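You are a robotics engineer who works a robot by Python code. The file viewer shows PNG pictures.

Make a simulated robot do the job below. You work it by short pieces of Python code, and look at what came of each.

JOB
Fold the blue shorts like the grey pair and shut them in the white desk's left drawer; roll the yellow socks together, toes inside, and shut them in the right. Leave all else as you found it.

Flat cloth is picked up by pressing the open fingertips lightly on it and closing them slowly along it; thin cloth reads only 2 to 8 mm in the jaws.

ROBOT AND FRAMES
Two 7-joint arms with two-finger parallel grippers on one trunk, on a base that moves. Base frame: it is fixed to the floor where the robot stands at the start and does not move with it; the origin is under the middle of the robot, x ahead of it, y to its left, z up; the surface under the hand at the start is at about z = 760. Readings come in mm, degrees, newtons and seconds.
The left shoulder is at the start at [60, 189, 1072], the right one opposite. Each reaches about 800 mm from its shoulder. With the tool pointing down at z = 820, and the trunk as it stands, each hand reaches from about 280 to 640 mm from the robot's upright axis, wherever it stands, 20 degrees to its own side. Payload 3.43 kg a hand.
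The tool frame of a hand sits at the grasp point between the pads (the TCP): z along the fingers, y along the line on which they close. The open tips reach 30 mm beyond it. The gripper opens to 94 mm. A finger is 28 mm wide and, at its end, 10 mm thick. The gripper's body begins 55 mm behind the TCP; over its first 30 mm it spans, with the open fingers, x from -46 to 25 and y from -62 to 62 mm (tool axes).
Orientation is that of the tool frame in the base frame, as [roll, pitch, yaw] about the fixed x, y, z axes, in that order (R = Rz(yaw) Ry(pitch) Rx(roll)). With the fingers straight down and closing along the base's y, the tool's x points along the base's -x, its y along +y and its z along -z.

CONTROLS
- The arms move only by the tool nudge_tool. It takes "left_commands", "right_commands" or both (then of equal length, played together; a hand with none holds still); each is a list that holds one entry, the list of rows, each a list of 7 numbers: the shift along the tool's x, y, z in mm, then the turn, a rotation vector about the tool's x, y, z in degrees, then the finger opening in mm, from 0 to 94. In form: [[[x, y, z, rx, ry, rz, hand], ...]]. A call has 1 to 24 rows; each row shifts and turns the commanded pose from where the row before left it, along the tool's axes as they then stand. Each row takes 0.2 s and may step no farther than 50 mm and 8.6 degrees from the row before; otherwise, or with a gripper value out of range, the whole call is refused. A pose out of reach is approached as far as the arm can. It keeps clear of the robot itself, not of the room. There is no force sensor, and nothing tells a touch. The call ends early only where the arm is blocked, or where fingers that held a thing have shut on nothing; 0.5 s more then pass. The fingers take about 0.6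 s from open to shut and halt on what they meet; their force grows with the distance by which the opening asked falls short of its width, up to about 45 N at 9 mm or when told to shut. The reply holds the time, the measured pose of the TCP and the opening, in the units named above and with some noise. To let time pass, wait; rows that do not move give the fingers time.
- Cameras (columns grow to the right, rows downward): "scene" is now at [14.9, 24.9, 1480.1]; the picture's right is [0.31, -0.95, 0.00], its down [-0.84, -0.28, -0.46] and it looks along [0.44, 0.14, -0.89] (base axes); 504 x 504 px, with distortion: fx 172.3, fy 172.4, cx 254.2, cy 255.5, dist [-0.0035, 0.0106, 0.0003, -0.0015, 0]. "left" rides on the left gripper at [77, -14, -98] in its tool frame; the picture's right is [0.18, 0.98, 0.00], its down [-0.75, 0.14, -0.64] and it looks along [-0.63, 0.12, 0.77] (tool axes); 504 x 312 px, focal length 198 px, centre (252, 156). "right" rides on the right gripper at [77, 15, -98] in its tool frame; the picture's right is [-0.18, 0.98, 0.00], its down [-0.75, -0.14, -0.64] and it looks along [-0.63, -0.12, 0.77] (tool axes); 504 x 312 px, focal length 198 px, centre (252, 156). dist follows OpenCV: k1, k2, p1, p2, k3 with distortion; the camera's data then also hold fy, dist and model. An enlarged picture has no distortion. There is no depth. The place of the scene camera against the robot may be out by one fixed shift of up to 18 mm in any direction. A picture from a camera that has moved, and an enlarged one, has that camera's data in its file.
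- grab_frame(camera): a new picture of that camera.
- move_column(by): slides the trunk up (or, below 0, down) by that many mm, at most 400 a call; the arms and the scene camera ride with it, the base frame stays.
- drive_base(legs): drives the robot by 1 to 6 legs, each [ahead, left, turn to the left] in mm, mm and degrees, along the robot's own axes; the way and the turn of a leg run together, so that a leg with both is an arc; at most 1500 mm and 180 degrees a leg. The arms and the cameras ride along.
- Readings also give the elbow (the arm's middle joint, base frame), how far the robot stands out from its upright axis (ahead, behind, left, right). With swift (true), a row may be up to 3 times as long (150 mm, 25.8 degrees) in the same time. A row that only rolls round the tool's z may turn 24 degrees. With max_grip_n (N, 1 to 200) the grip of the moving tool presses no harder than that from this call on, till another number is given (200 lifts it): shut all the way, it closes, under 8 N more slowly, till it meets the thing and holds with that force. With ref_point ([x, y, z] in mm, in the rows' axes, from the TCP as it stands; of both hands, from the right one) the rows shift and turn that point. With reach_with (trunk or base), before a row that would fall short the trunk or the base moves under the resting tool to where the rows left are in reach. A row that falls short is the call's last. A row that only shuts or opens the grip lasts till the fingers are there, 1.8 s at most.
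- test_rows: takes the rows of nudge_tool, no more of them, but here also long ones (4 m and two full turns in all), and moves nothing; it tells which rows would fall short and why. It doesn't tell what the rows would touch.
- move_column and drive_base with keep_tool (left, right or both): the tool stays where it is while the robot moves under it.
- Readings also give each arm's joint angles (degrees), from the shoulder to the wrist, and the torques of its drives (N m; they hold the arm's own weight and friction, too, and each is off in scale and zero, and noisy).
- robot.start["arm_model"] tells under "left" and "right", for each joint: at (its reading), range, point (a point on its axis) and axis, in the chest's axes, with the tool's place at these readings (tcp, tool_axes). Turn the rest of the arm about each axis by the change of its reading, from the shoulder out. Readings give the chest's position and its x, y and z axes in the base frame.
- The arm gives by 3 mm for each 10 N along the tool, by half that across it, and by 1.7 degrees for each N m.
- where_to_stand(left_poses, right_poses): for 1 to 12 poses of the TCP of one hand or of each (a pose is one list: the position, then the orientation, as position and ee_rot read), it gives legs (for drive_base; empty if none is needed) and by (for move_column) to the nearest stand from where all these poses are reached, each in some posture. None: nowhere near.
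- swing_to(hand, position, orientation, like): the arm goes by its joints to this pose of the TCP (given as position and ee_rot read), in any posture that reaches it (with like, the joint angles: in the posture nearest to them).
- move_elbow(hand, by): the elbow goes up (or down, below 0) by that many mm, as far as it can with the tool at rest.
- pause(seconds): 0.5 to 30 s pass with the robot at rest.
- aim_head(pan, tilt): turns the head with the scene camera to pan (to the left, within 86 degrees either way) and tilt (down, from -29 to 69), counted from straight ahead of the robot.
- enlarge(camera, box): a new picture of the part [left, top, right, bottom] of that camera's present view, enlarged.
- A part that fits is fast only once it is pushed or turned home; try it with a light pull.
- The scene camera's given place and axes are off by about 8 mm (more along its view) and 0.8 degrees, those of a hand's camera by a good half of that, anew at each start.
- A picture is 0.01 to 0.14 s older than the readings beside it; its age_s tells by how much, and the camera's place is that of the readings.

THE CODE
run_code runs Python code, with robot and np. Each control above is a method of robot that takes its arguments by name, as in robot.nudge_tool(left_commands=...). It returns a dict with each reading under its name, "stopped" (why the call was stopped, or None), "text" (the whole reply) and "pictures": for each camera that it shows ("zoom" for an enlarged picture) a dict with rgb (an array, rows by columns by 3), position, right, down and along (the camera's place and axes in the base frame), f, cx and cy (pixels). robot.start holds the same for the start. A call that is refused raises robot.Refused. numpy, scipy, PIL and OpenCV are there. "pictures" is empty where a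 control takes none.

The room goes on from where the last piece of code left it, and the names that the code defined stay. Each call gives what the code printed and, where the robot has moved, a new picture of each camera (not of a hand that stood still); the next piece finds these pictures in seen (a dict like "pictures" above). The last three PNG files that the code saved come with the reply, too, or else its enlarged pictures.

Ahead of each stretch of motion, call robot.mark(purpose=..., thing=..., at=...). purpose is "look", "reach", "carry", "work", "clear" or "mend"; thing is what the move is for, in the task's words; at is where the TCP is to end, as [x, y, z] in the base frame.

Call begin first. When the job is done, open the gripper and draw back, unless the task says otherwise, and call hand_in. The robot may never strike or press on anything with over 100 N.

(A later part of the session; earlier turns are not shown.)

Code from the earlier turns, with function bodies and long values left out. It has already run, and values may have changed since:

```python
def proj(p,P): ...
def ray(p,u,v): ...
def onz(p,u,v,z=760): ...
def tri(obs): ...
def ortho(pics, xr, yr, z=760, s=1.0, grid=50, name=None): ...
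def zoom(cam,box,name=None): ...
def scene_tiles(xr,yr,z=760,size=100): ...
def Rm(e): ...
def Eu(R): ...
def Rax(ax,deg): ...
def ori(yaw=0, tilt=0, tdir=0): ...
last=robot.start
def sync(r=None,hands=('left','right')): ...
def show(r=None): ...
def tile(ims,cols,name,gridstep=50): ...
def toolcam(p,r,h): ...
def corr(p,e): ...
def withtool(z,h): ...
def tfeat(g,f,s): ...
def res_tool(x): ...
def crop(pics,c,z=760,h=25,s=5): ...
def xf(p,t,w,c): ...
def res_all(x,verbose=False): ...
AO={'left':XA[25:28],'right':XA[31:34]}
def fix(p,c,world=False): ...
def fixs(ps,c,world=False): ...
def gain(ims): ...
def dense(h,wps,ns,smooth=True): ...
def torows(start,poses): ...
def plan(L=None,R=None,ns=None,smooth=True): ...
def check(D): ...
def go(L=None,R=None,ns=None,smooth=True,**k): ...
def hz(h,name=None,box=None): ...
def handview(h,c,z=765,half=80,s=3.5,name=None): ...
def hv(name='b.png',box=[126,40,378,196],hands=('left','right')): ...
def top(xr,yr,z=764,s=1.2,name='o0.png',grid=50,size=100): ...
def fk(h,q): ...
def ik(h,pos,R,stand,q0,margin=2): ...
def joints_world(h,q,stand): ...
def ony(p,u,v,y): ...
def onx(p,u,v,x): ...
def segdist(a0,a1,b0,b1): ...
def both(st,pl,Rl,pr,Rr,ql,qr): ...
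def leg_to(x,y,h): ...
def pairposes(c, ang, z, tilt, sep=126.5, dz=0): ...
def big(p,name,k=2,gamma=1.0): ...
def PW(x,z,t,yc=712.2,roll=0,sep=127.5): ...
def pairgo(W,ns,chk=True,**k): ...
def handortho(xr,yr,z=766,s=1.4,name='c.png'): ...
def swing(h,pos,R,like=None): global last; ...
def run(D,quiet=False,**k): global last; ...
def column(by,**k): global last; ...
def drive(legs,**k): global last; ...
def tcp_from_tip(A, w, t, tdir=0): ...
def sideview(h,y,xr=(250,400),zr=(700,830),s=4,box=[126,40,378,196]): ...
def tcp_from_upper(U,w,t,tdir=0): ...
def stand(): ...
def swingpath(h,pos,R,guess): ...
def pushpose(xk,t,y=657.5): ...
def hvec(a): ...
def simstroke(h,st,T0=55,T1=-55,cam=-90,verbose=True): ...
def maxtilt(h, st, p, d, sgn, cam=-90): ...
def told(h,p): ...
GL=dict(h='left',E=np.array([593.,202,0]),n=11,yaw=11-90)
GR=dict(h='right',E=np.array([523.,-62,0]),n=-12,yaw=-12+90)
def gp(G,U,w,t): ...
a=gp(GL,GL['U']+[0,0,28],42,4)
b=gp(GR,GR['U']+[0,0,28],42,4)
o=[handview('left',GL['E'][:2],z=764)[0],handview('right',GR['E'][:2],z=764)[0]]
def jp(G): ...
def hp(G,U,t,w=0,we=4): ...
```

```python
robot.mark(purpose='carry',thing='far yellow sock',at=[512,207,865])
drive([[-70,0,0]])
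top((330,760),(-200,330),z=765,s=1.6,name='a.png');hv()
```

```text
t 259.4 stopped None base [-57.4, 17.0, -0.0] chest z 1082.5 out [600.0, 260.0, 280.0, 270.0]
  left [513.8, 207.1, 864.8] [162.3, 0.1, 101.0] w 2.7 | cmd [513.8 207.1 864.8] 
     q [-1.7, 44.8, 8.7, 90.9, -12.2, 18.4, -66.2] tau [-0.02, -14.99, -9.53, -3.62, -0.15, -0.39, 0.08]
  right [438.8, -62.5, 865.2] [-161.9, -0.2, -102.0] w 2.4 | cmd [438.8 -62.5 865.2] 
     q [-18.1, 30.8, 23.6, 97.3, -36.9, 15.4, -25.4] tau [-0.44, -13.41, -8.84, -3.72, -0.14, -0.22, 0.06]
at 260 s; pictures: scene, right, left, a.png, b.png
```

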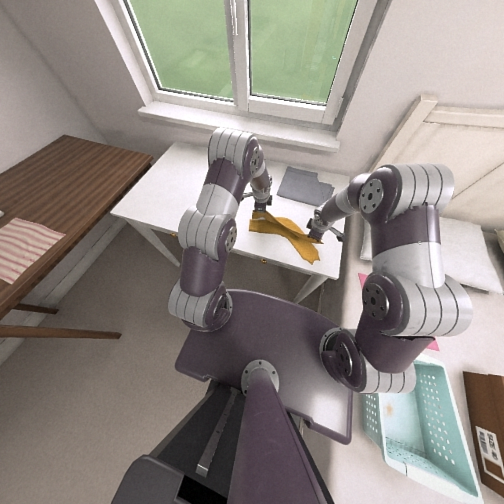

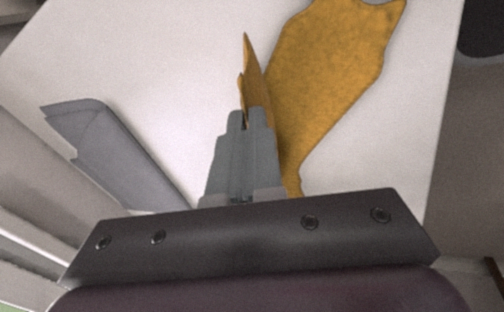

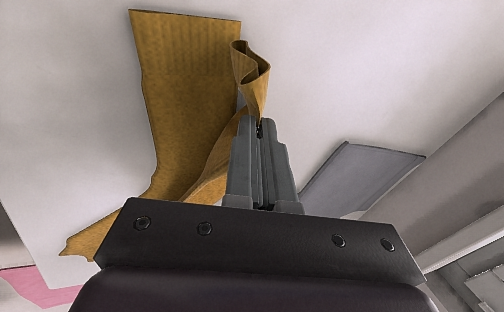

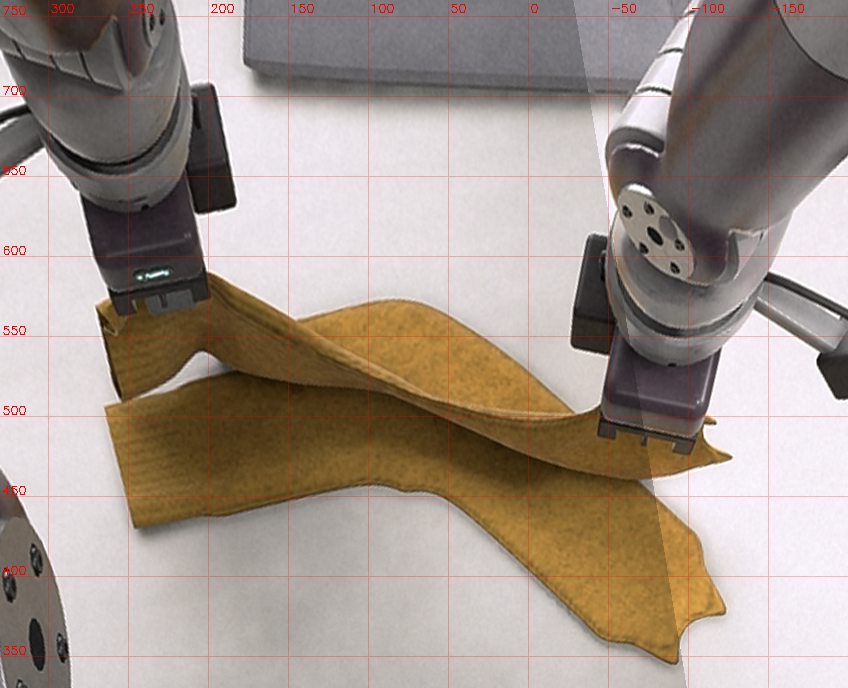

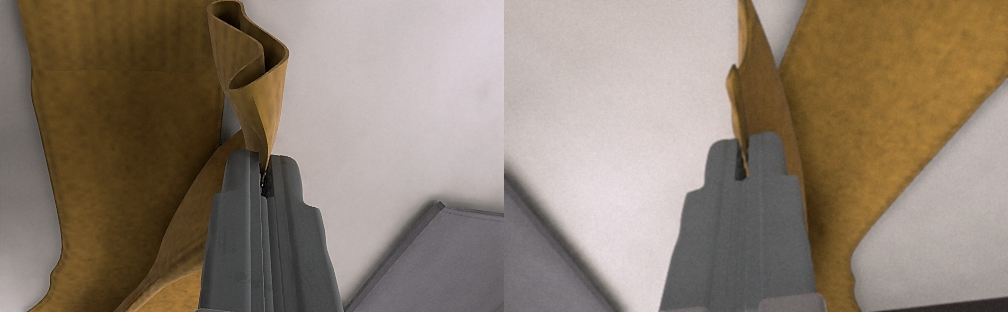

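```python
GL['F']=GL['U']+[-155.5,0,0];GR['F']=GR['U']+[-165.5,2,0]
WL=[hp(GL,GL['F']+[d,-2*k,H],t) for d,H,t,k in ((54,60,19,1),(36,45,20,.8),(16,25,21,.4))]
WR=[hp(GR,GR['F']+[d*1.12,2*k,H],t) for d,H,t,k in ((54,60,18,0),(36,45,18,0),(16,25,18,0))]
robot.mark(purpose='carry',thing='far yellow sock',at=[float(v) for v in WL[-1][0]])
go(L=WL,R=WR,ns=[2,2,3])
top((330,700),(-200,330),z=767,s=1.8,name='a.png');hv()
```

```text
t 261.6 stopped None base [-57.3, 17.0, -0.0] chest z 1082.4 out [550.0, 260.0, 280.0, 270.0]
  left [465.5, 204.9, 815.1] [159.2, -0.1, 101.0] w 2.7 | cmd [465.7 205.6 815. ] 
     q [-2.6, 31.4, 39.0, 84.8, -48.3, 6.7, -29.1] tau [-0.26, -12.02, -9.56, -2.72, -0.01, -0.11, -0.04]
  right [382.7, -64.5, 814.7] [-161.8, -0.1, -102.0] w 2.4 | cmd [382.9 -64.5 814.7] 
     q [-20.6, 16.9, 54.9, 87.4, -61.9, 11.1, 2.6] tau [-0.01, -10.23, -8.61, -3.16, -0.03, -0.04, 0.0]
at 262 s; pictures: scene, right, left, a.png, b.png
```

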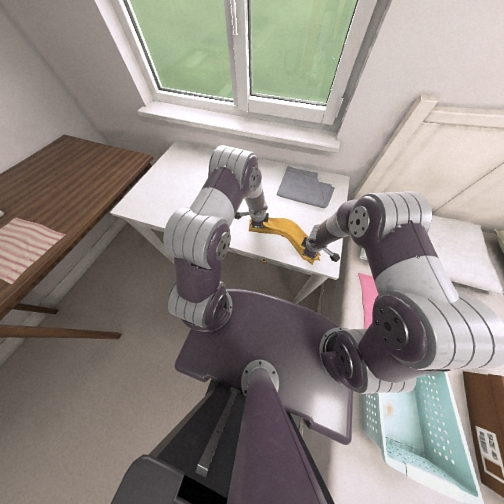

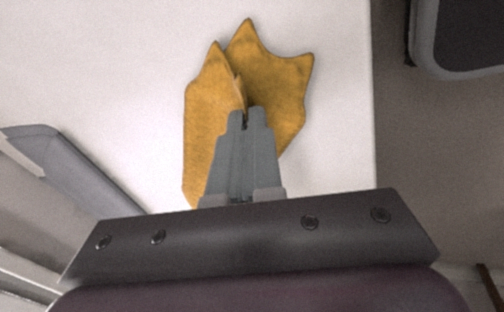

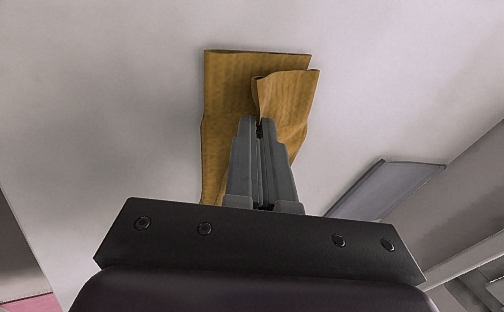

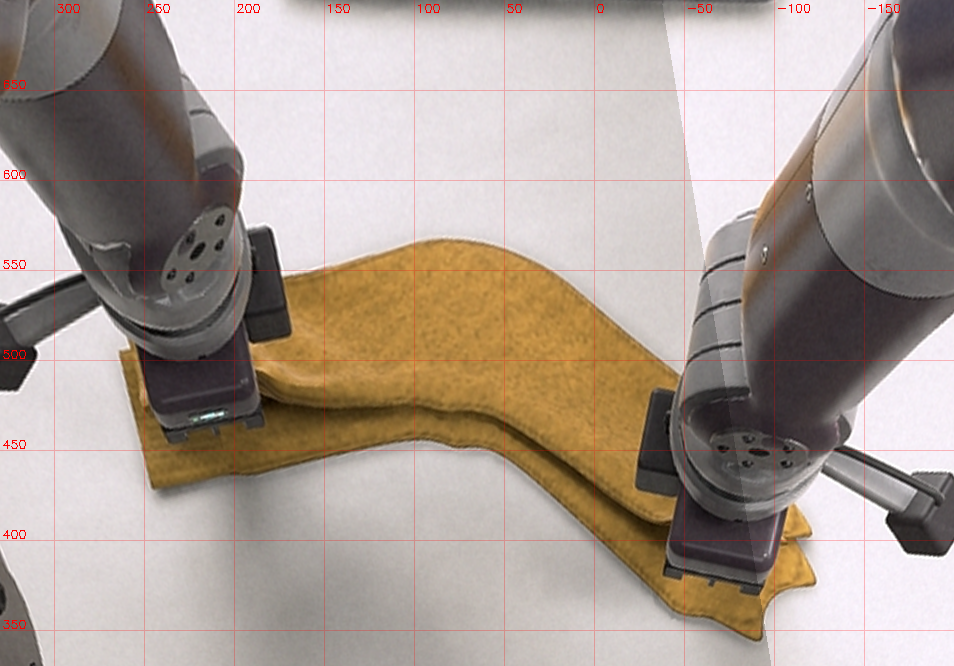

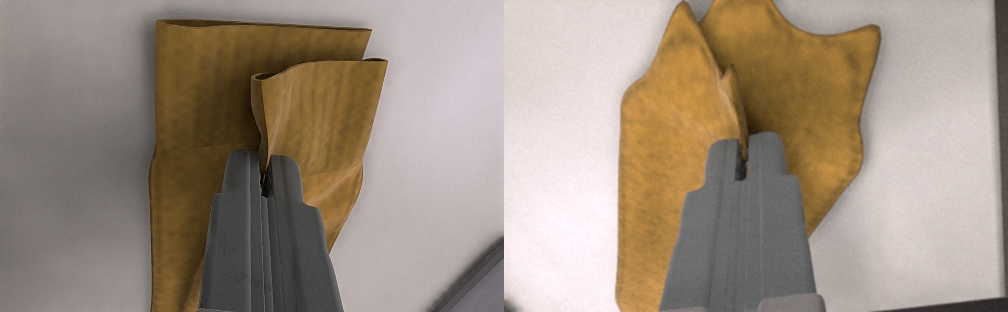

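```python
WL=[hp(GL,GL['F']+[0,4,20],21),hp(GL,GL['F']+[-5,4,8],21)]
WR=[hp(GR,GR['F']+[0,-4,20],18),hp(GR,GR['F']+[-5,-3,8],18)]
robot.mark(purpose='carry',thing='far yellow sock',at=[float(v) for v in WL[-1][0]])
go(L=WL,R=WR,ns=[2,2])
top((330,700),(-200,330),z=767,s=1.8,name='a.png');hv()
```

```text
t 262.7 stopped None base [-57.3, 17.0, -0.0] chest z 1082.4 out [530.0, 260.0, 280.0, 270.0]
  left [444.8, 210.6, 798.9] [159.2, -0.1, 101.1] w 2.7 | cmd [444.7 210.4 798. ] 
     q [-1.9, 24.2, 54.5, 77.6, -54.5, 5.8, -23.4] tau [-0.09, -12.08, -8.99, -2.89, -0.12, -0.09, 0.06]
  right [359.0, -67.0, 798.2] [-161.8, -0.1, -101.9] w 2.4 | cmd [360.  -67.5 797.7] 
     q [-21.7, 10.2, 68.1, 82.2, -67.4, 10.9, 9.2] tau [0.3, -9.92, -8.81, -2.85, -0.06, -0.03, 0.01]
at 263 s; pictures: scene, right, left, a.png, b.png
```

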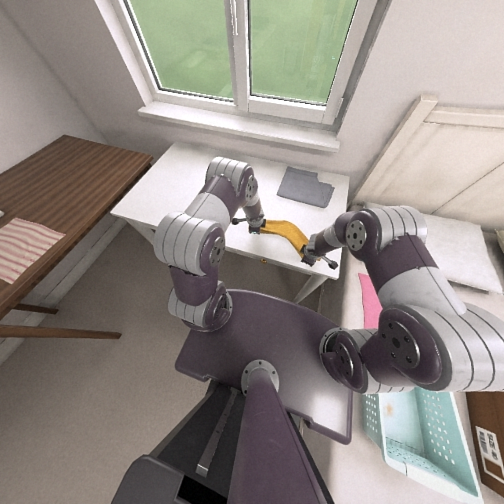

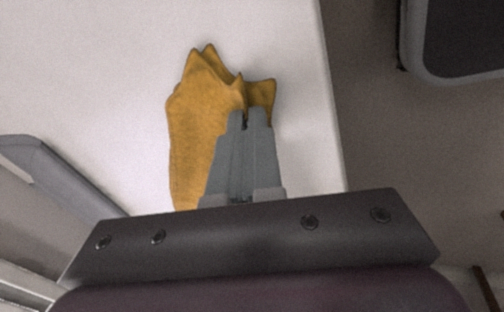

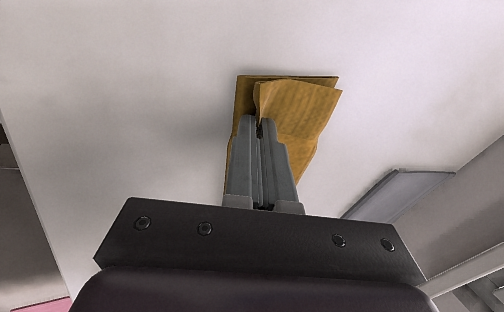

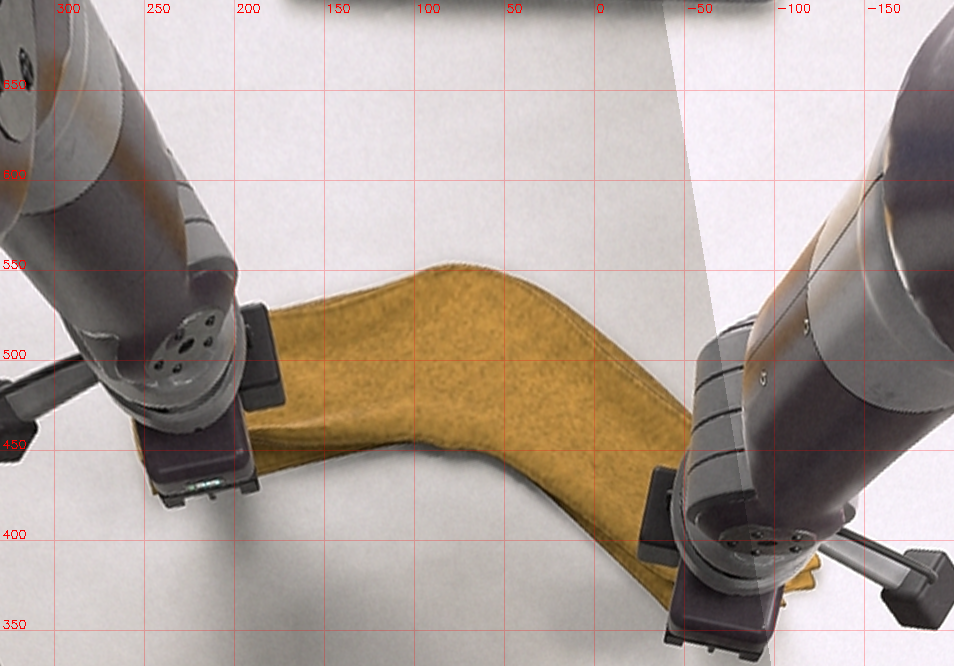

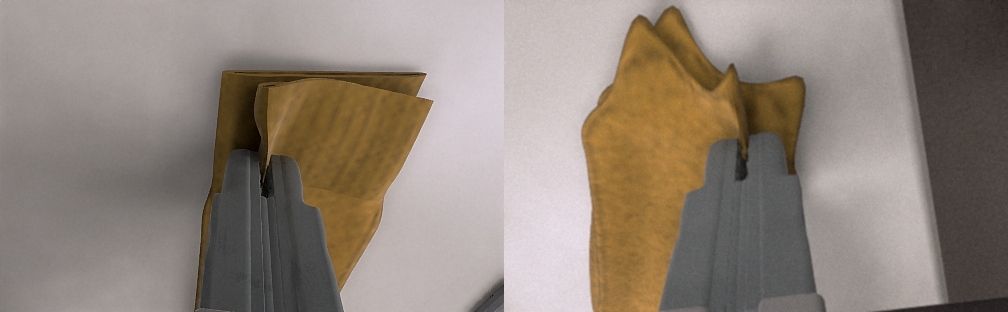

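```python
def rel(G,off):
    U=G['F']+off;h=hvec(G['n'])
    return [gp(G,U+[0,0,1],16,14),gp(G,U-8*h+[0,0,1.5],28,7),gp(G,U-28*h+[0,0,2],30,3),gp(G,U-40*h+[0,0,30],34,0),gp(G,U-30*h+[0,0,110],40,0)]
WL=rel(GL,[-5,4,8]);WR=rel(GR,[-5,-3,8])
robot.mark(purpose='clear',thing='yellow socks',at=[float(v) for v in WL[-1][0]])
go(L=WL,R=WR,ns=[2,2,3,2,3])
top((300,640),(-200,330),z=767,s=1.8,name='a.png');handortho((320,580),(-150,290),z=767,s=1.5,name='b.png')
```

```text
t 266.6 stopped None base [-57.3, 17.0, -0.0] chest z 1082.4 out [510.0, 260.0, 280.0, 270.0]
  left [407.2, 203.3, 910.7] [179.7, 0.1, 101.1] w 40.8 | cmd [408.  203.3 910.7] 
     q [-0.7, 39.3, -5.8, 111.6, 0.0, 34.5, -78.1] tau [-0.14, -12.15, -8.39, -3.84, 0.01, 0.02, 0.07]
  right [320.4, -58.9, 909.5] [-179.8, 0.1, -102.2] w 40.5 | cmd [322.  -59.4 909.8] 
     q [-19.3, 32.8, -7.4, 129.2, -0.1, 25.1, -58.5] tau [-0.22, -10.57, -6.69, -3.21, 0.04, -0.07, 0.04]
at 267 s; pictures: scene, right, left, a.png, b.png
```

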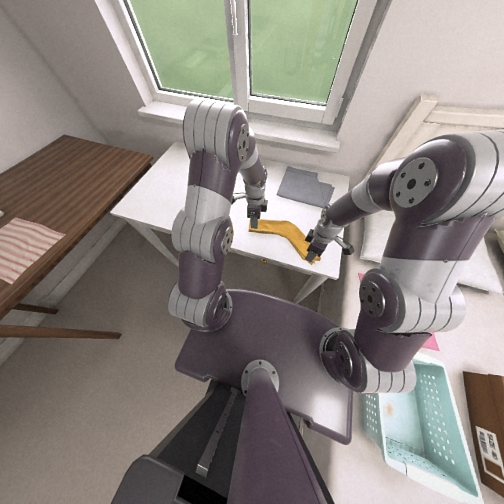

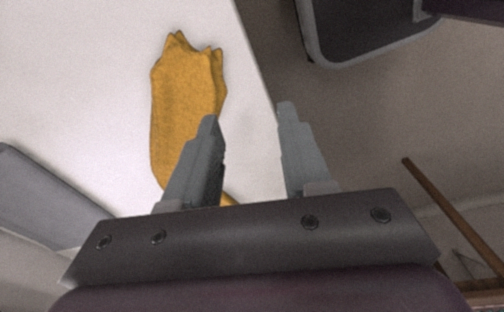

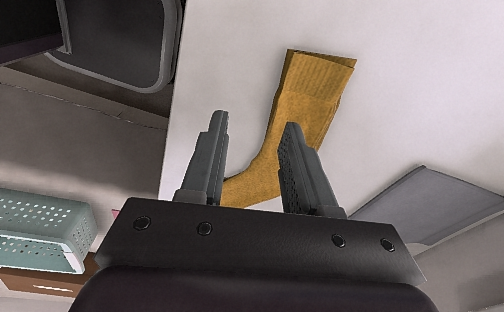

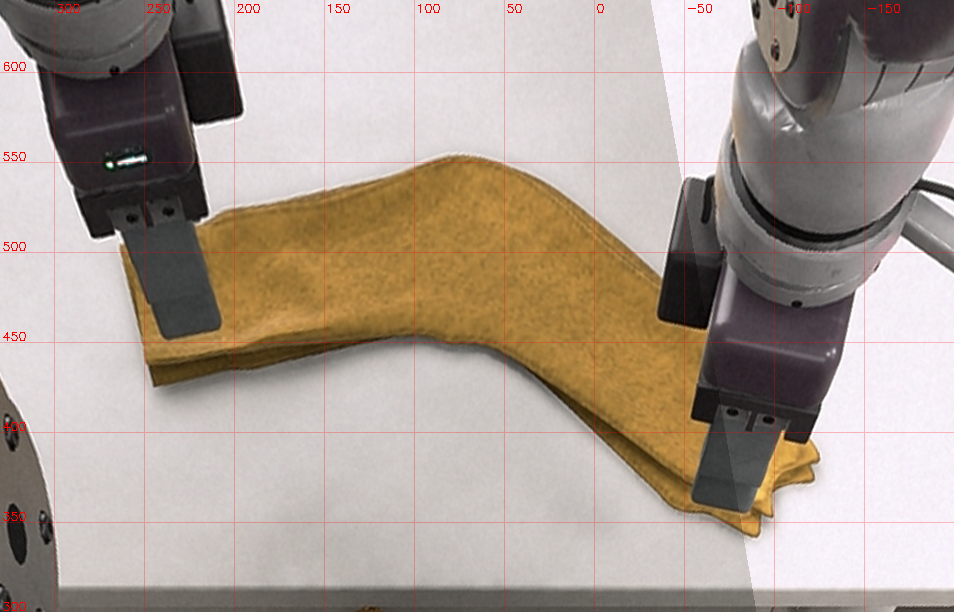

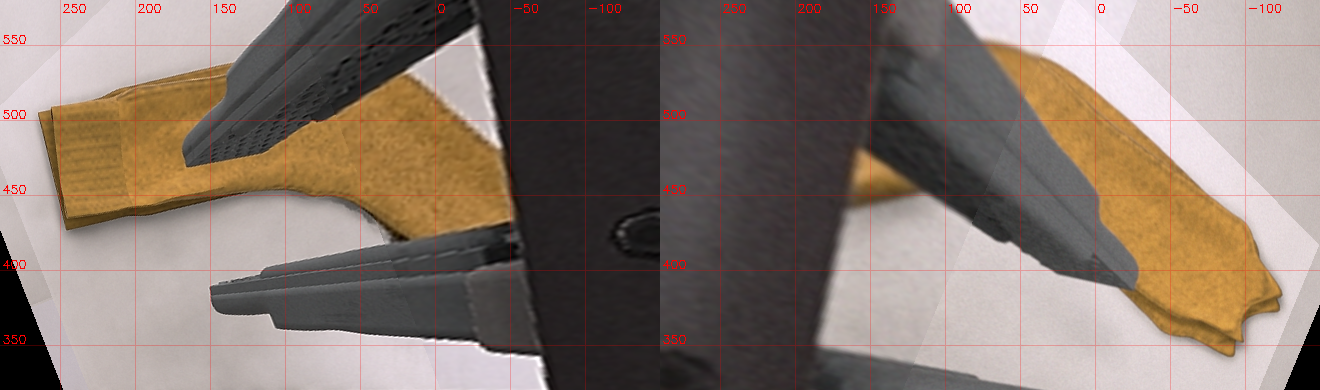

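```python
ZT=759.5
def sp(h,c,d,s,z,w,t,we=None,cam=None):
    """front finger's inner tip corner at s along heading d from c, z above the desk"""
    we=w if we is None else we
    cam=(90 if h=='right' else -90) if cam is None else cam
    U=np.r_[c,ZT+z]+s*hvec(d)
    return (told(h,tcp_from_upper(U,we,t,d)),ori(d+cam,t,d),w)
C0=np.array([365.,-107]);D0=48
W1=[sp('right',C0,D0,34,32,46,8),sp('right',C0,D0,34,6.8,46,8),sp('right',C0,D0,34,6.8,22,13),sp('right',C0,D0,34,7,0,20,we=7),
    sp('right',C0,D0,44,28,0,5,we=7),sp('right',C0,D0,66,36,0,-20,we=7),sp('right',C0,D0,90,19,0,-40,we=7)]
q=np.array(last['right_joint angles'])
for p,R,w in W1:
    q,e=ik('right',p,R,stand(),q);print(p.round(),q.round(),round(e,1))
robot.mark(purpose='reach',thing='toes of the yellow socks',at=[float(v) for v in W1[0][0]])
go(R=[W1[0]],ns=[8])
img,ps=handview('right',(380,-90),z=768,half=70,s=4,name='a.png');hv('b.png',hands=('right',))
```

```text
[ 367. -104.  818.] [  -8.   52.  -10.  126. -140.   -8.   11.] 0.1
[ 367. -104.  792.] [  -8.   50.    2.  118. -125.   -6.   -5.] 0.0
[373. -97. 793.] [  -7.   34.   31.  102. -108.   -9.  -22.] 0.0
[376. -94. 793.] [ -5.  21.  54.  89. -93. -14. -38.] 0.0
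[387. -81. 817.] [ -11.   55.  -12.  120. -162.  -13.   36.] 5.3
[411. -55. 824.] [ -12.   60.  -12.  106. -162.  -34.   41.] 96.9
[433. -30. 803.] [ -16.   78.  -12.   72. -162.  -71.   58.] 157.8
t 268.8 stopped None base [-57.3, 17.0, -0.0] chest z 1082.4 out [510.0, 260.0, 280.0, 260.0]
  left [407.1, 203.2, 910.7] [179.7, 0.1, 101.1] w 40.8 | cmd [408.  203.3 910.7] 
     q [-0.7, 39.2, -5.8, 111.7, 0.0, 34.5, -78.1] tau [-0.26, -12.17, -8.29, -3.56, 0.0, 0.01, 0.02]
  right [364.9, -103.2, 817.3] [-172.0, -0.2, -42.0] w 46.2 | cmd [ 366.6 -104.   817.5] 
     q [-7.6, 40.6, 10.0, 116.3, 36.7, 8.4, -166.6] tau [-0.54, -12.86, -7.31, -2.16, 0.03, -0.17, 0.12]
at 269 s; pictures: scene, right, a.png, b.png
```

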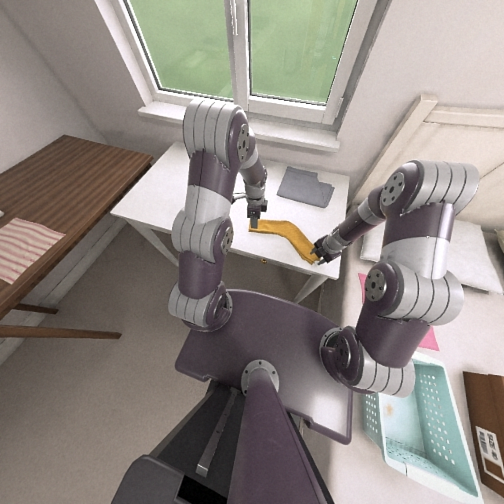

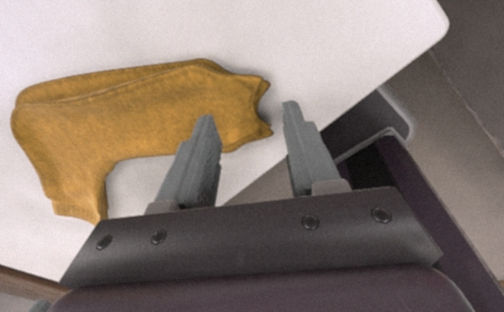

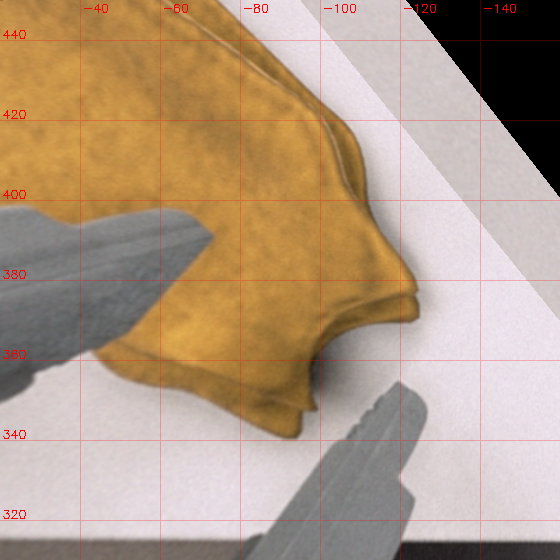

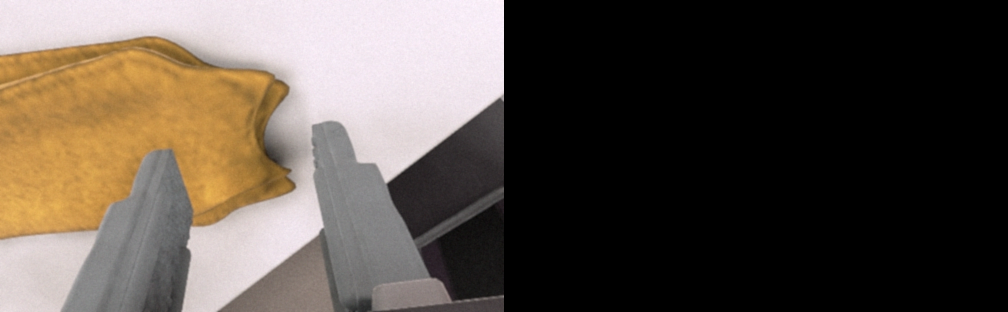

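```python
D=plan(R=W1[1:],ns=[3,4,3,3,4,4]);check(D)
for cam in (90,-90):
    W=[sp('right',C0,D0,34,32,46,8,cam=cam),sp('right',C0,D0,34,6.8,46,8,cam=cam),sp('right',C0,D0,34,6.8,22,13,cam=cam),sp('right',C0,D0,34,7,0,20,we=7,cam=cam),
    sp('right',C0,D0,44,28,0,5,we=7,cam=cam),sp('right',C0,D0,66,36,0,-20,we=7,cam=cam),sp('right',C0,D0,90,19,0,-40,we=7,cam=cam)]
    q=np.array(last['right_joint angles']);q[6]+=0 if cam==90 else 180
    for p,R,w in W:
        q,e=ik('right',p,R,stand(),q);print(cam,p.round(),q.round(),round(e,1))
```

```text
right 21 max step 12.4 6.2
right hand would fall short: row 18, 19, 20, 21 (row 18: joint 6 at its end (1 is at the shoulder); short by 7.0 mm and 4.0 degrees; another posture of the arm reaches the last pose; with reach_with the robot looks for a place from which the rows are in reach)
90 [ 367. -104.  818.] [  -8.   42.    9.  116.   35.    9. -164.] 0.0
90 [ 367. -104.  792.] [  -8.   39.   22.  107.   40.    8. -170.] 0.0
90 [373. -97. 793.] [  -7.   20.   57.   83.   40.   13. -170.] 0.0
90 [376. -94. 793.] [  -5.   -0.   93.   56.   40.   21. -170.] 0.1
90 [387. -81. 817.] [ -12.    8.   81.   52.    5.   35. -130.] 0.0
90 [411. -55. 824.] [ -20.   65.  -12.   91.  -11.   53. -109.] 5.4
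90 [433. -30. 803.] [ -24.   71.  -12.   89.  -18.   53. -102.] 81.5
-90 [ 367. -104.  818.] [ -8.  42.   9. 116.  35.   9.  16.] 0.0
-90 [ 367. -104.  792.] [ -8.  41.  18. 109.  43.   8.   7.] 0.0
-90 [373. -97. 793.] [-7. 29. 41. 95. 58. 10. -8.] 0.0
-90 [376. -94. 793.] [ -5.  16.  64.  81.  73.  14. -24.] 0.0
-90 [387. -81. 817.] [-12.  22.  51.  79.   7.  24.  47.] 0.0
-90 [411. -55. 824.] [-20.  65. -12.  91. -11.  53.  71.] 5.4
-90 [433. -30. 803.] [-24.  71. -12.  89. -18.  53.  78.] 81.5
at 269 s; pictures: scene
```

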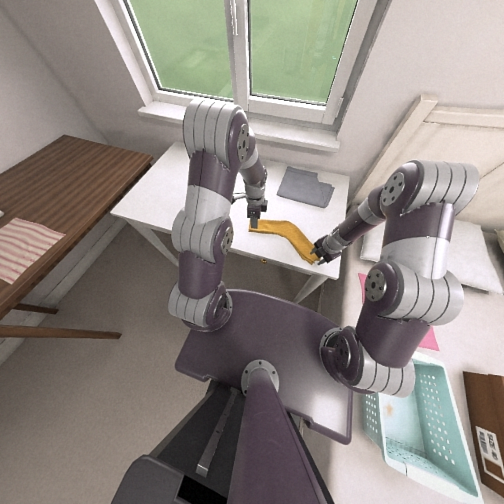

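```python
C0=np.array([363.5,-105.7])
Wp=[sp('right',C0,D0,34,6.6,46,8),sp('right',C0,D0,34,6.6,22,10),sp('right',C0,D0,34,7,0,11,we=7)]
robot.mark(purpose='work',thing='toes of the yellow socks',at=[float(v) for v in Wp[-1][0]])
go(R=Wp+[sp('right',C0,D0,40,24,0,4,we=7)],ns=[3,5,4,3],max_grip_n=12)
hv('b.png',hands=('right','left'),box=[126,20,378,176]);top((300,560),(-200,100),z=767,s=2.5,name='a.png')
```

```text
t 272.3 stopped None base [-57.3, 17.0, -0.0] chest z 1082.2 out [510.0, 260.0, 280.0, 270.0]
  left [407.1, 203.0, 911.0] [179.7, 0.1, 101.1] w 40.8 | cmd [408.  203.3 910.7] 
     q [-0.8, 39.4, -6.3, 112.0, 0.0, 34.5, -78.0] tau [-0.18, -11.73, -8.2, -3.45, -0.03, 0.01, 0.05]
  right [381.7, -81.9, 812.7] [-175.8, -0.3, -41.9] w 11.9 | cmd [383.4 -82.3 812.7] 
     q [-11.9, 39.3, 17.7, 103.9, 8.4, 15.6, -134.4] tau [-0.13, -12.53, -8.35, -3.3, 0.06, -0.08, 0.03]
at 272 s; pictures: scene, right, b.png, a.png
```

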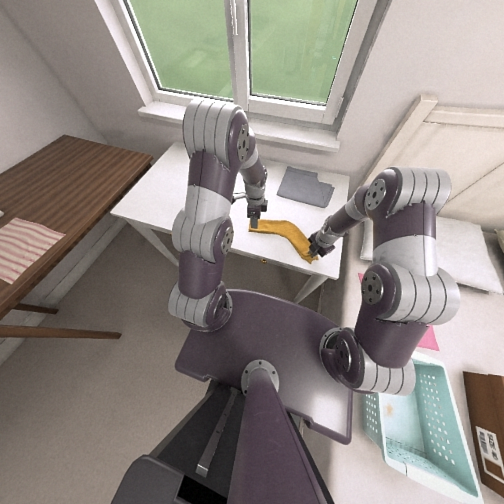

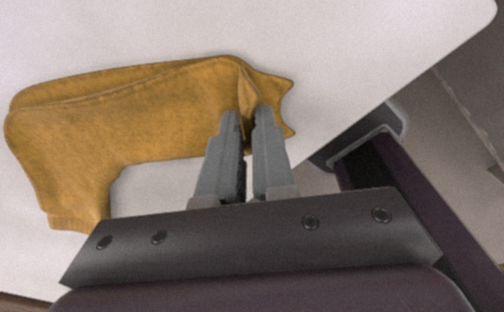

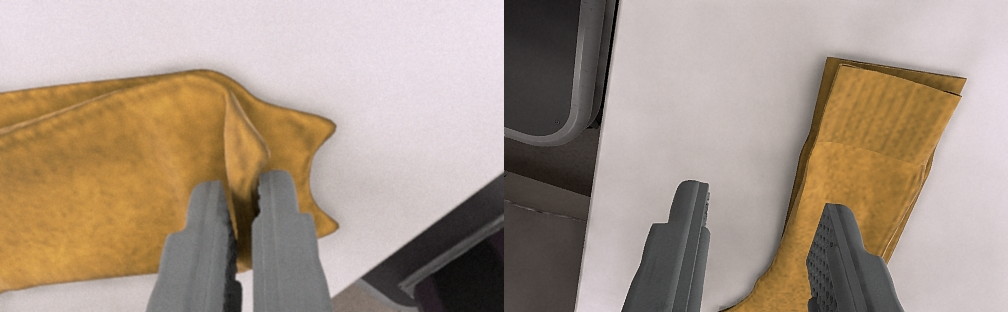

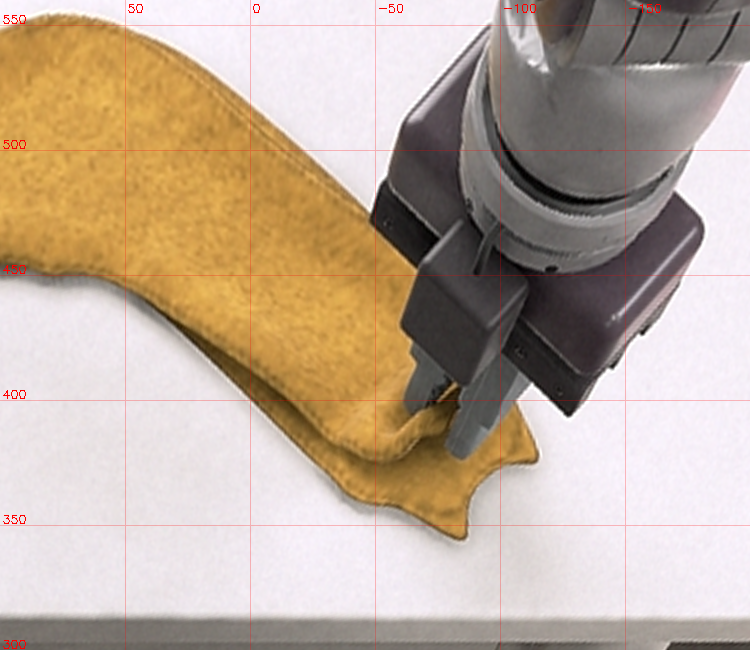

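```python
Wf=[sp('right',C0,D0,62,37,0,-8,we=12),sp('right',C0,D0,84,28,0,-15,we=12),sp('right',C0,D0,94,15,0,-17,we=12)]
robot.mark(purpose='work',thing='toes of the yellow socks',at=[float(v) for v in Wf[-1][0]])
go(R=Wf,ns=[3,2,2])
hv('b.png',hands=('right',),box=[126,20,378,176]);top((300,560),(-200,100),z=767,s=2.5,name='a.png')
```

```text
t 274.2 stopped None base [-57.3, 17.0, -0.0] chest z 1082.3 out [580.0, 260.0, 280.0, 270.0]
  left [407.2, 203.3, 910.8] [179.7, 0.1, 101.1] w 40.8 | cmd [408.  203.3 910.7] 
     q [-0.8, 39.4, -6.3, 112.0, 0.0, 34.4, -78.0] tau [-0.06, -12.25, -8.06, -3.42, 0.03, 0.04, 0.0]
  right [424.4, -34.9, 804.9] [163.1, 0.0, -42.1] w 2.7 | cmd [425.3 -35.8 804.4] 
     q [-21.3, 60.6, 5.4, 75.9, -9.4, 53.7, -110.2] tau [-0.42, -16.64, -9.06, -3.57, -0.06, 0.05, 0.06]
at 274 s; pictures: scene, right, b.png, a.png
```

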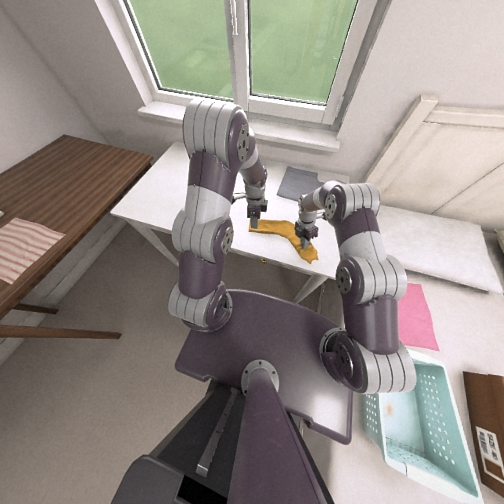

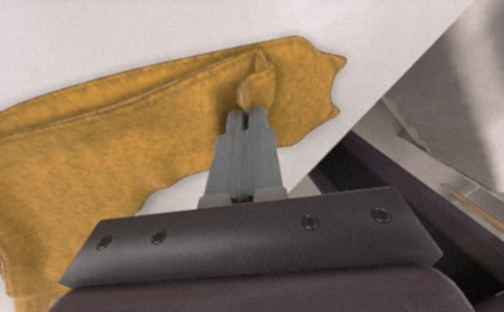

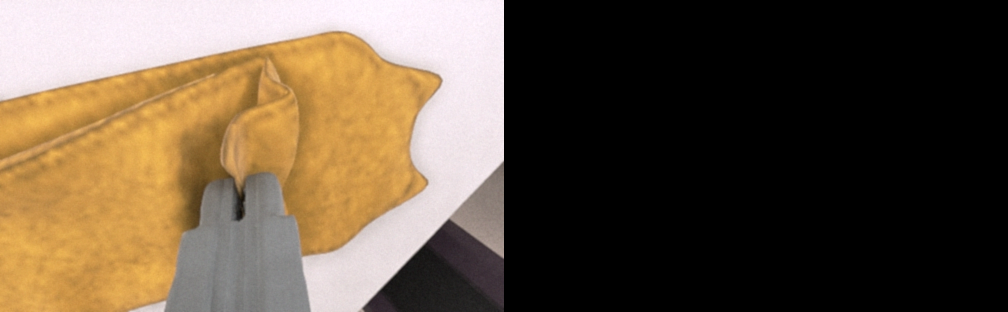

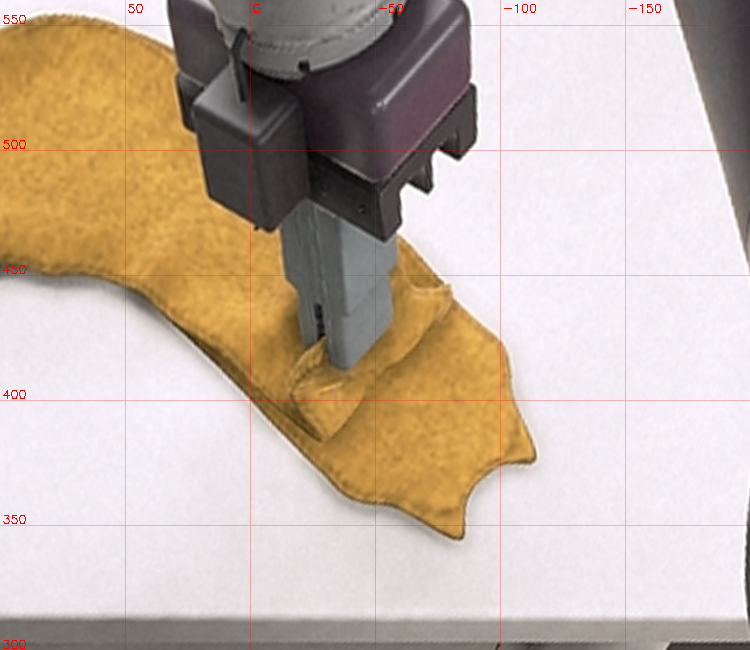

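```python
Wr=[sp('right',C0,D0,112,14,24,-10),sp('right',C0,D0,142,15,32,-5),sp('right',C0,D0,146,45,40,-2),sp('right',C0,D0,90,58,44,3),sp('right',C0,D0,42,36,44,5)]
robot.mark(purpose='work',thing='toes of the yellow socks',at=[float(v) for v in Wr[-1][0]])
go(R=Wr,ns=[3,3,2,2,3])
hv('b.png',hands=('right',),box=[126,20,378,176]);img,ps=handview('right',(400,-70),z=768,half=80,s=4,name='a.png')
```

```text
t 277.2 stopped None base [-57.3, 17.0, -0.0] chest z 1082.2 out [510.0, 260.0, 280.0, 260.0]
  left [407.3, 202.8, 910.8] [179.7, 0.1, 101.1] w 40.8 | cmd [408.  203.3 910.7] 
     q [-0.8, 39.4, -6.3, 111.9, 0.0, 34.5, -78.1] tau [0.16, -12.21, -8.35, -3.1, -0.05, -0.04, 0.09]
  right [370.9, -95.1, 823.2] [-175.1, 0.1, -41.8] w 43.5 | cmd [372.1 -94.9 823. ] 
     q [-9.8, 35.2, 20.0, 106.7, 12.2, 14.6, -140.2] tau [-0.58, -12.11, -8.03, -2.95, -0.04, -0.1, 0.06]
at 277 s; pictures: scene, right, b.png, a.png
```

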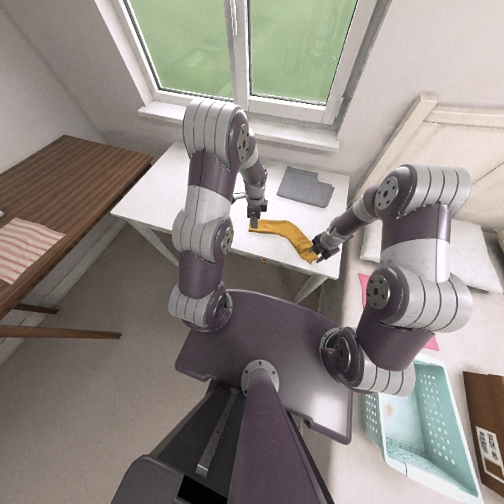

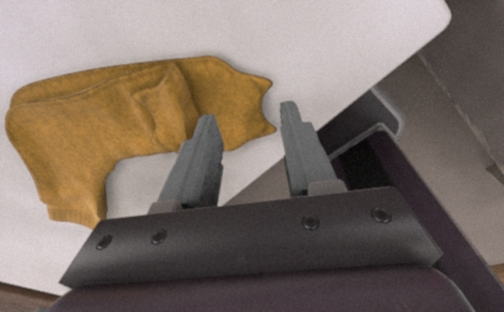

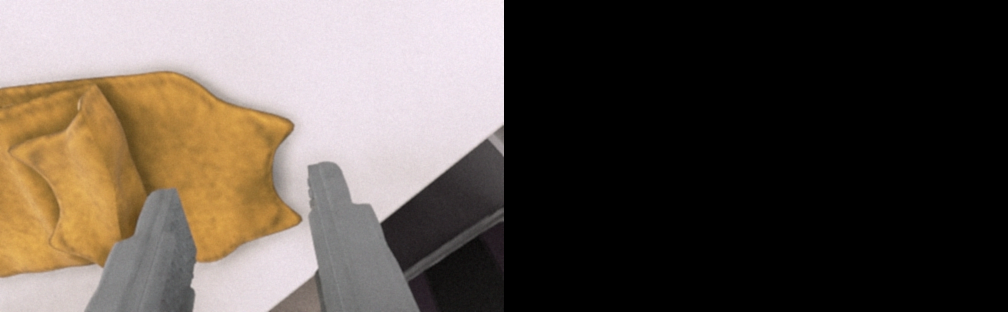

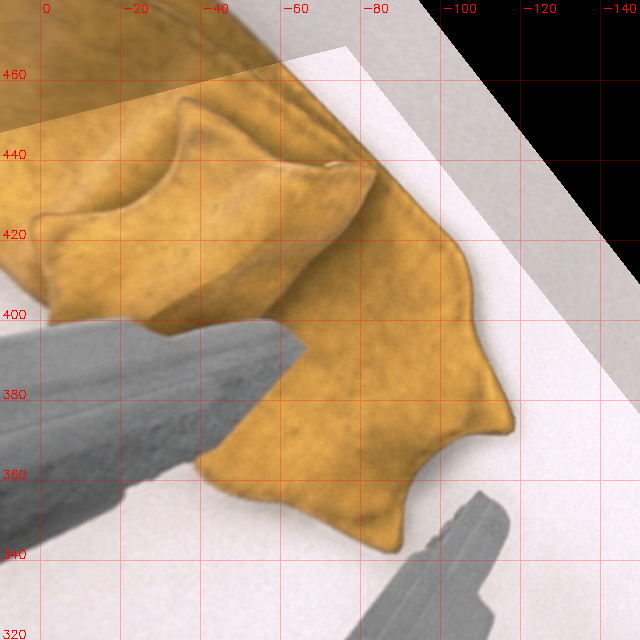

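```python
C1=C0+4*hvec(D0+90)[:2]
Wp=[sp('right',C1,D0,38,2.6,44,4),sp('right',C1,D0,38,2.6,20,6),sp('right',C1,D0,38,2.8,0,9,we=8),sp('right',C1,D0,38,3.2,0,10,we=4)]
robot.mark(purpose='work',thing='toes of the yellow socks',at=[float(v) for v in Wp[-1][0]])
go(R=Wp,ns=[3,5,3,3],max_grip_n=12)
hv('b.png',hands=('right',),box=[126,20,378,176])
```

```text
t 281.7 stopped None base [-57.3, 17.0, -0.0] chest z 1081.9 out [510.0, 260.0, 280.0, 260.0]
  left [407.2, 202.8, 911.0] [179.7, 0.1, 101.1] w 40.8 | cmd [408.  203.3 910.7] 
     q [-0.8, 39.7, -6.7, 112.0, 0.0, 34.6, -78.0] tau [-0.33, -12.79, -8.1, -3.13, -0.04, 0.0, 0.05]
  right [376.3, -82.2, 792.5] [-170.3, -0.1, -41.8] w 4.1 | cmd [378.1 -82.3 791.4] 
     q [-10.0, 31.0, 37.5, 94.8, 33.7, 10.7, -161.1] tau [-1.02, -11.3, -7.33, -2.79, 0.11, -0.14, 0.01]
at 282 s; pictures: scene, right, b.png
```

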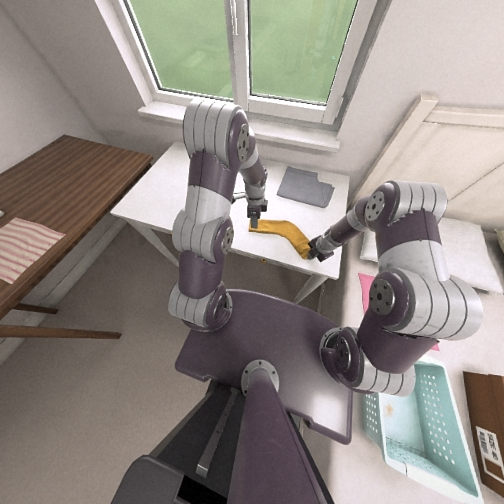

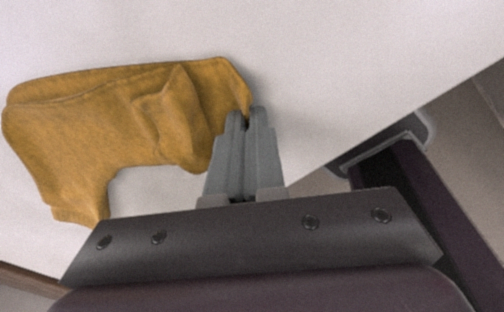

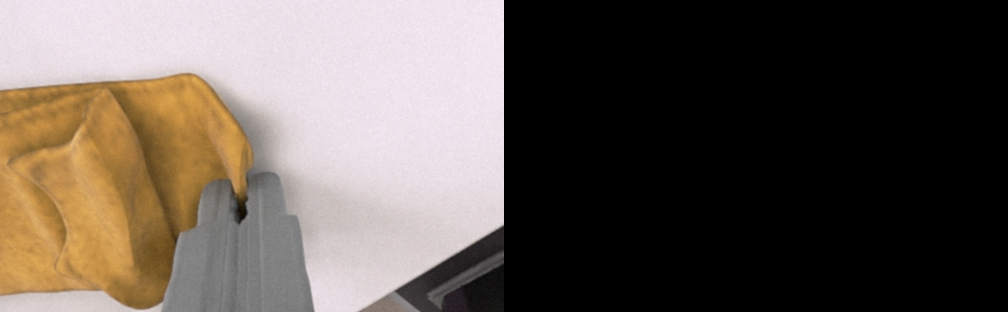

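```python
Wf=[sp('right',C1,D0,44,22,0,4,we=4),sp('right',C1,D0,62,36,0,-7,we=4),sp('right',C1,D0,82,30,0,-15,we=4),sp('right',C1,D0,91,19,0,-17,we=4)]
robot.mark(purpose='work',thing='toes of the yellow socks',at=[float(v) for v in Wf[-1][0]])
go(R=Wf,ns=[2,3,2,2])
hv('b.png',hands=('right',),box=[126,20,378,176]);top((300,560),(-200,100),z=767,s=2.5,name='a.png')
```

```text
t 284.0 stopped None base [-57.3, 17.0, -0.0] chest z 1082.0 out [570.0, 260.0, 280.0, 270.0]
  left [407.3, 203.4, 910.8] [179.7, 0.1, 101.1] w 40.8 | cmd [408.  203.3 910.7] 
     q [-0.8, 39.5, -6.7, 112.2, 0.0, 34.5, -78.0] tau [-0.05, -11.87, -8.26, -3.8, 0.01, 0.03, -0.02]
  right [421.7, -31.2, 808.0] [163.1, -0.4, -42.0] w 4.4 | cmd [422.9 -32.5 807.3] 
     q [-21.9, 58.5, 8.1, 75.0, -9.6, 53.7, -109.4] tau [-0.04, -16.56, -9.2, -3.61, -0.06, 0.25, -0.02]
at 284 s; pictures: scene, right, b.png, a.png
```

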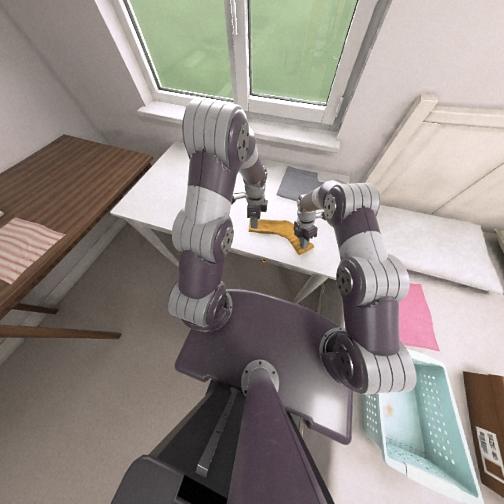

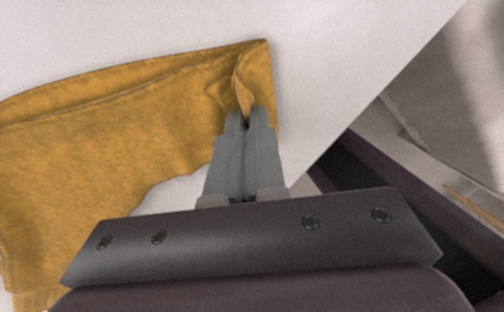

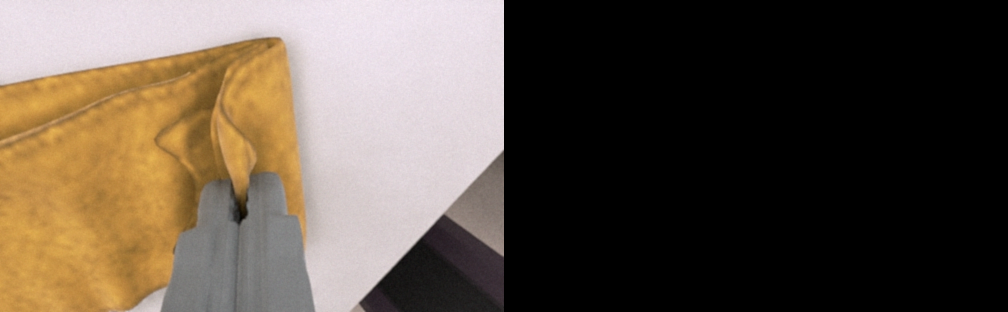

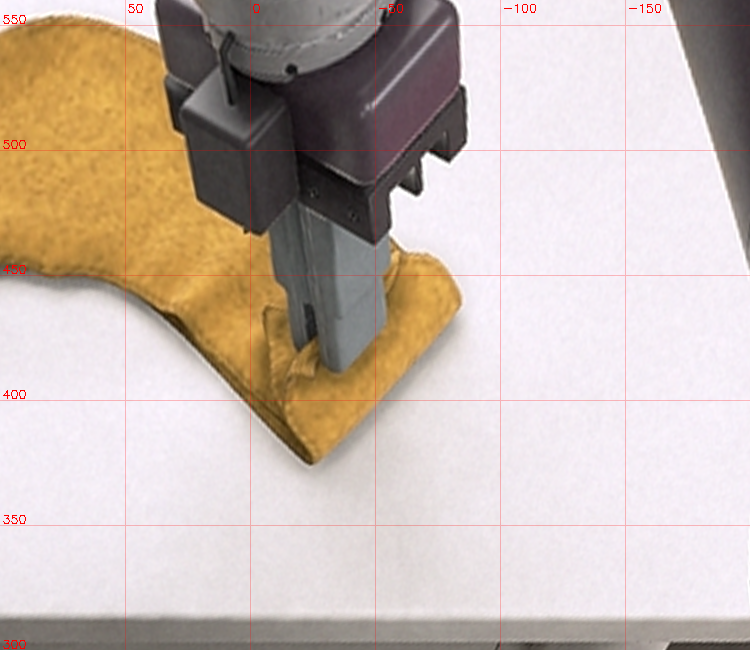

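```python
# (start U, heading, end U, heading)
FL=[((440,-16),48,(452,-3),48),((482,32),52,(492,50),72),((502,105),80,(500,125),100),((485,185),103,(480,205),103)]
def leans(st):
    out=[]
    for a,da,b,db in FL:
        r=[]
        for c,d,sg,w,z in ((a,da,1,30,12),(b,db,-1,25,20)):
            q=np.array([-20,70,-10,100,0,45,0.]);lo=-1;mq=99
            for t in (0,10,20,25,30,35,40,45,50,55,60):
                p,R,_=sp('left',c,d,0,z,w,sg*t);q,e=ik('left',p,R,st,q)
                if e>2:break
                lo=t;mq=min(mq,abs(q[5]))
            r+=[lo,int(mq)]
        out.append(tuple(r))
    return out
for st in [(10,17,0,1082),(50,17,0,1082),(50,17,0,1130),(50,100,0,1082),(50,150,0,1082),(110,150,0,1082),(160,150,0,1082),(110,150,0,1130)]:
    print(st,leans(st))
```

```text
(10, 17, 0, 1082) [(45, 24, 30, 26), (45, 26, 35, 30), (35, 28, 50, 25), (30, 24, 45, 22)]
(50, 17, 0, 1082) [(45, 19, 35, 20), (45, 21, 40, 23), (40, 21, 50, 18), (35, 16, 50, 16)]
(50, 17, 0, 1130) [(45, 14, 35, 15), (45, 16, 45, 18), (40, 16, 50, 15), (35, 12, 50, 11)]
(50, 100, 0, 1082) [(35, 29, 35, 29), (35, 29, 45, 28), (30, 26, 50, 19), (30, 19, 50, 15)]
(50, 150, 0, 1082) [(25, 36, 35, 36), (30, 35, 45, 32), (20, 31, 55, 20), (25, 22, 50, 15)]
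(110, 150, 0, 1082) [(30, 28, 40, 28), (30, 27, 50, 23), (25, 22, 55, 12), (30, 13, 50, 11)]
(160, 150, 0, 1082) [(30, 23, 45, 22), (35, 21, 50, 16), (30, 15, 55, 11), (35, 5, 60, 3)]
(110, 150, 0, 1130) [(30, 24, 45, 24), (35, 22, 50, 19), (30, 17, 55, 11), (30, 7, 60, 5)]
at 284 s; pictures: none, as the robot has not moved
```

```python
Wr=[sp('right',C1,D0,110,19,24,-10),sp('right',C1,D0,140,19,32,-5),sp('right',C1,D0,146,60,40,0),([400,-170,920],ori(115),50),([310,-380,950],ori(65),50)]
robot.mark(purpose='clear',thing='toes of the yellow socks',at=[310,-380,950])
go(R=Wr,ns=[3,3,2,5,7])
top((330,600),(-150,300),z=770,s=2.2,name='a.png')
```

```text
t 288.6 stopped None base [-57.3, 17.0, -0.0] chest z 1081.9 out [510.0, 260.0, 280.0, 490.0]
  left [407.4, 202.5, 910.8] [179.7, 0.1, 101.1] w 40.8 | cmd [408.  203.3 910.7] 
     q [-0.8, 39.7, -6.7, 112.0, 0.0, 34.6, -78.1] tau [-0.29, -12.83, -8.17, -3.04, -0.06, -0.02, 0.02]
  right [308.9, -379.4, 949.6] [-180.0, 0.0, -115.2] w 48.6 | cmd [ 310. -380.  950.] 
     q [34.6, 19.8, 14.3, 106.8, 0.1, 39.0, -99.6] tau [-0.68, -11.06, -8.37, -4.29, -0.09, -0.15, 0.11]
at 289 s; pictures: scene, right, a.png
```

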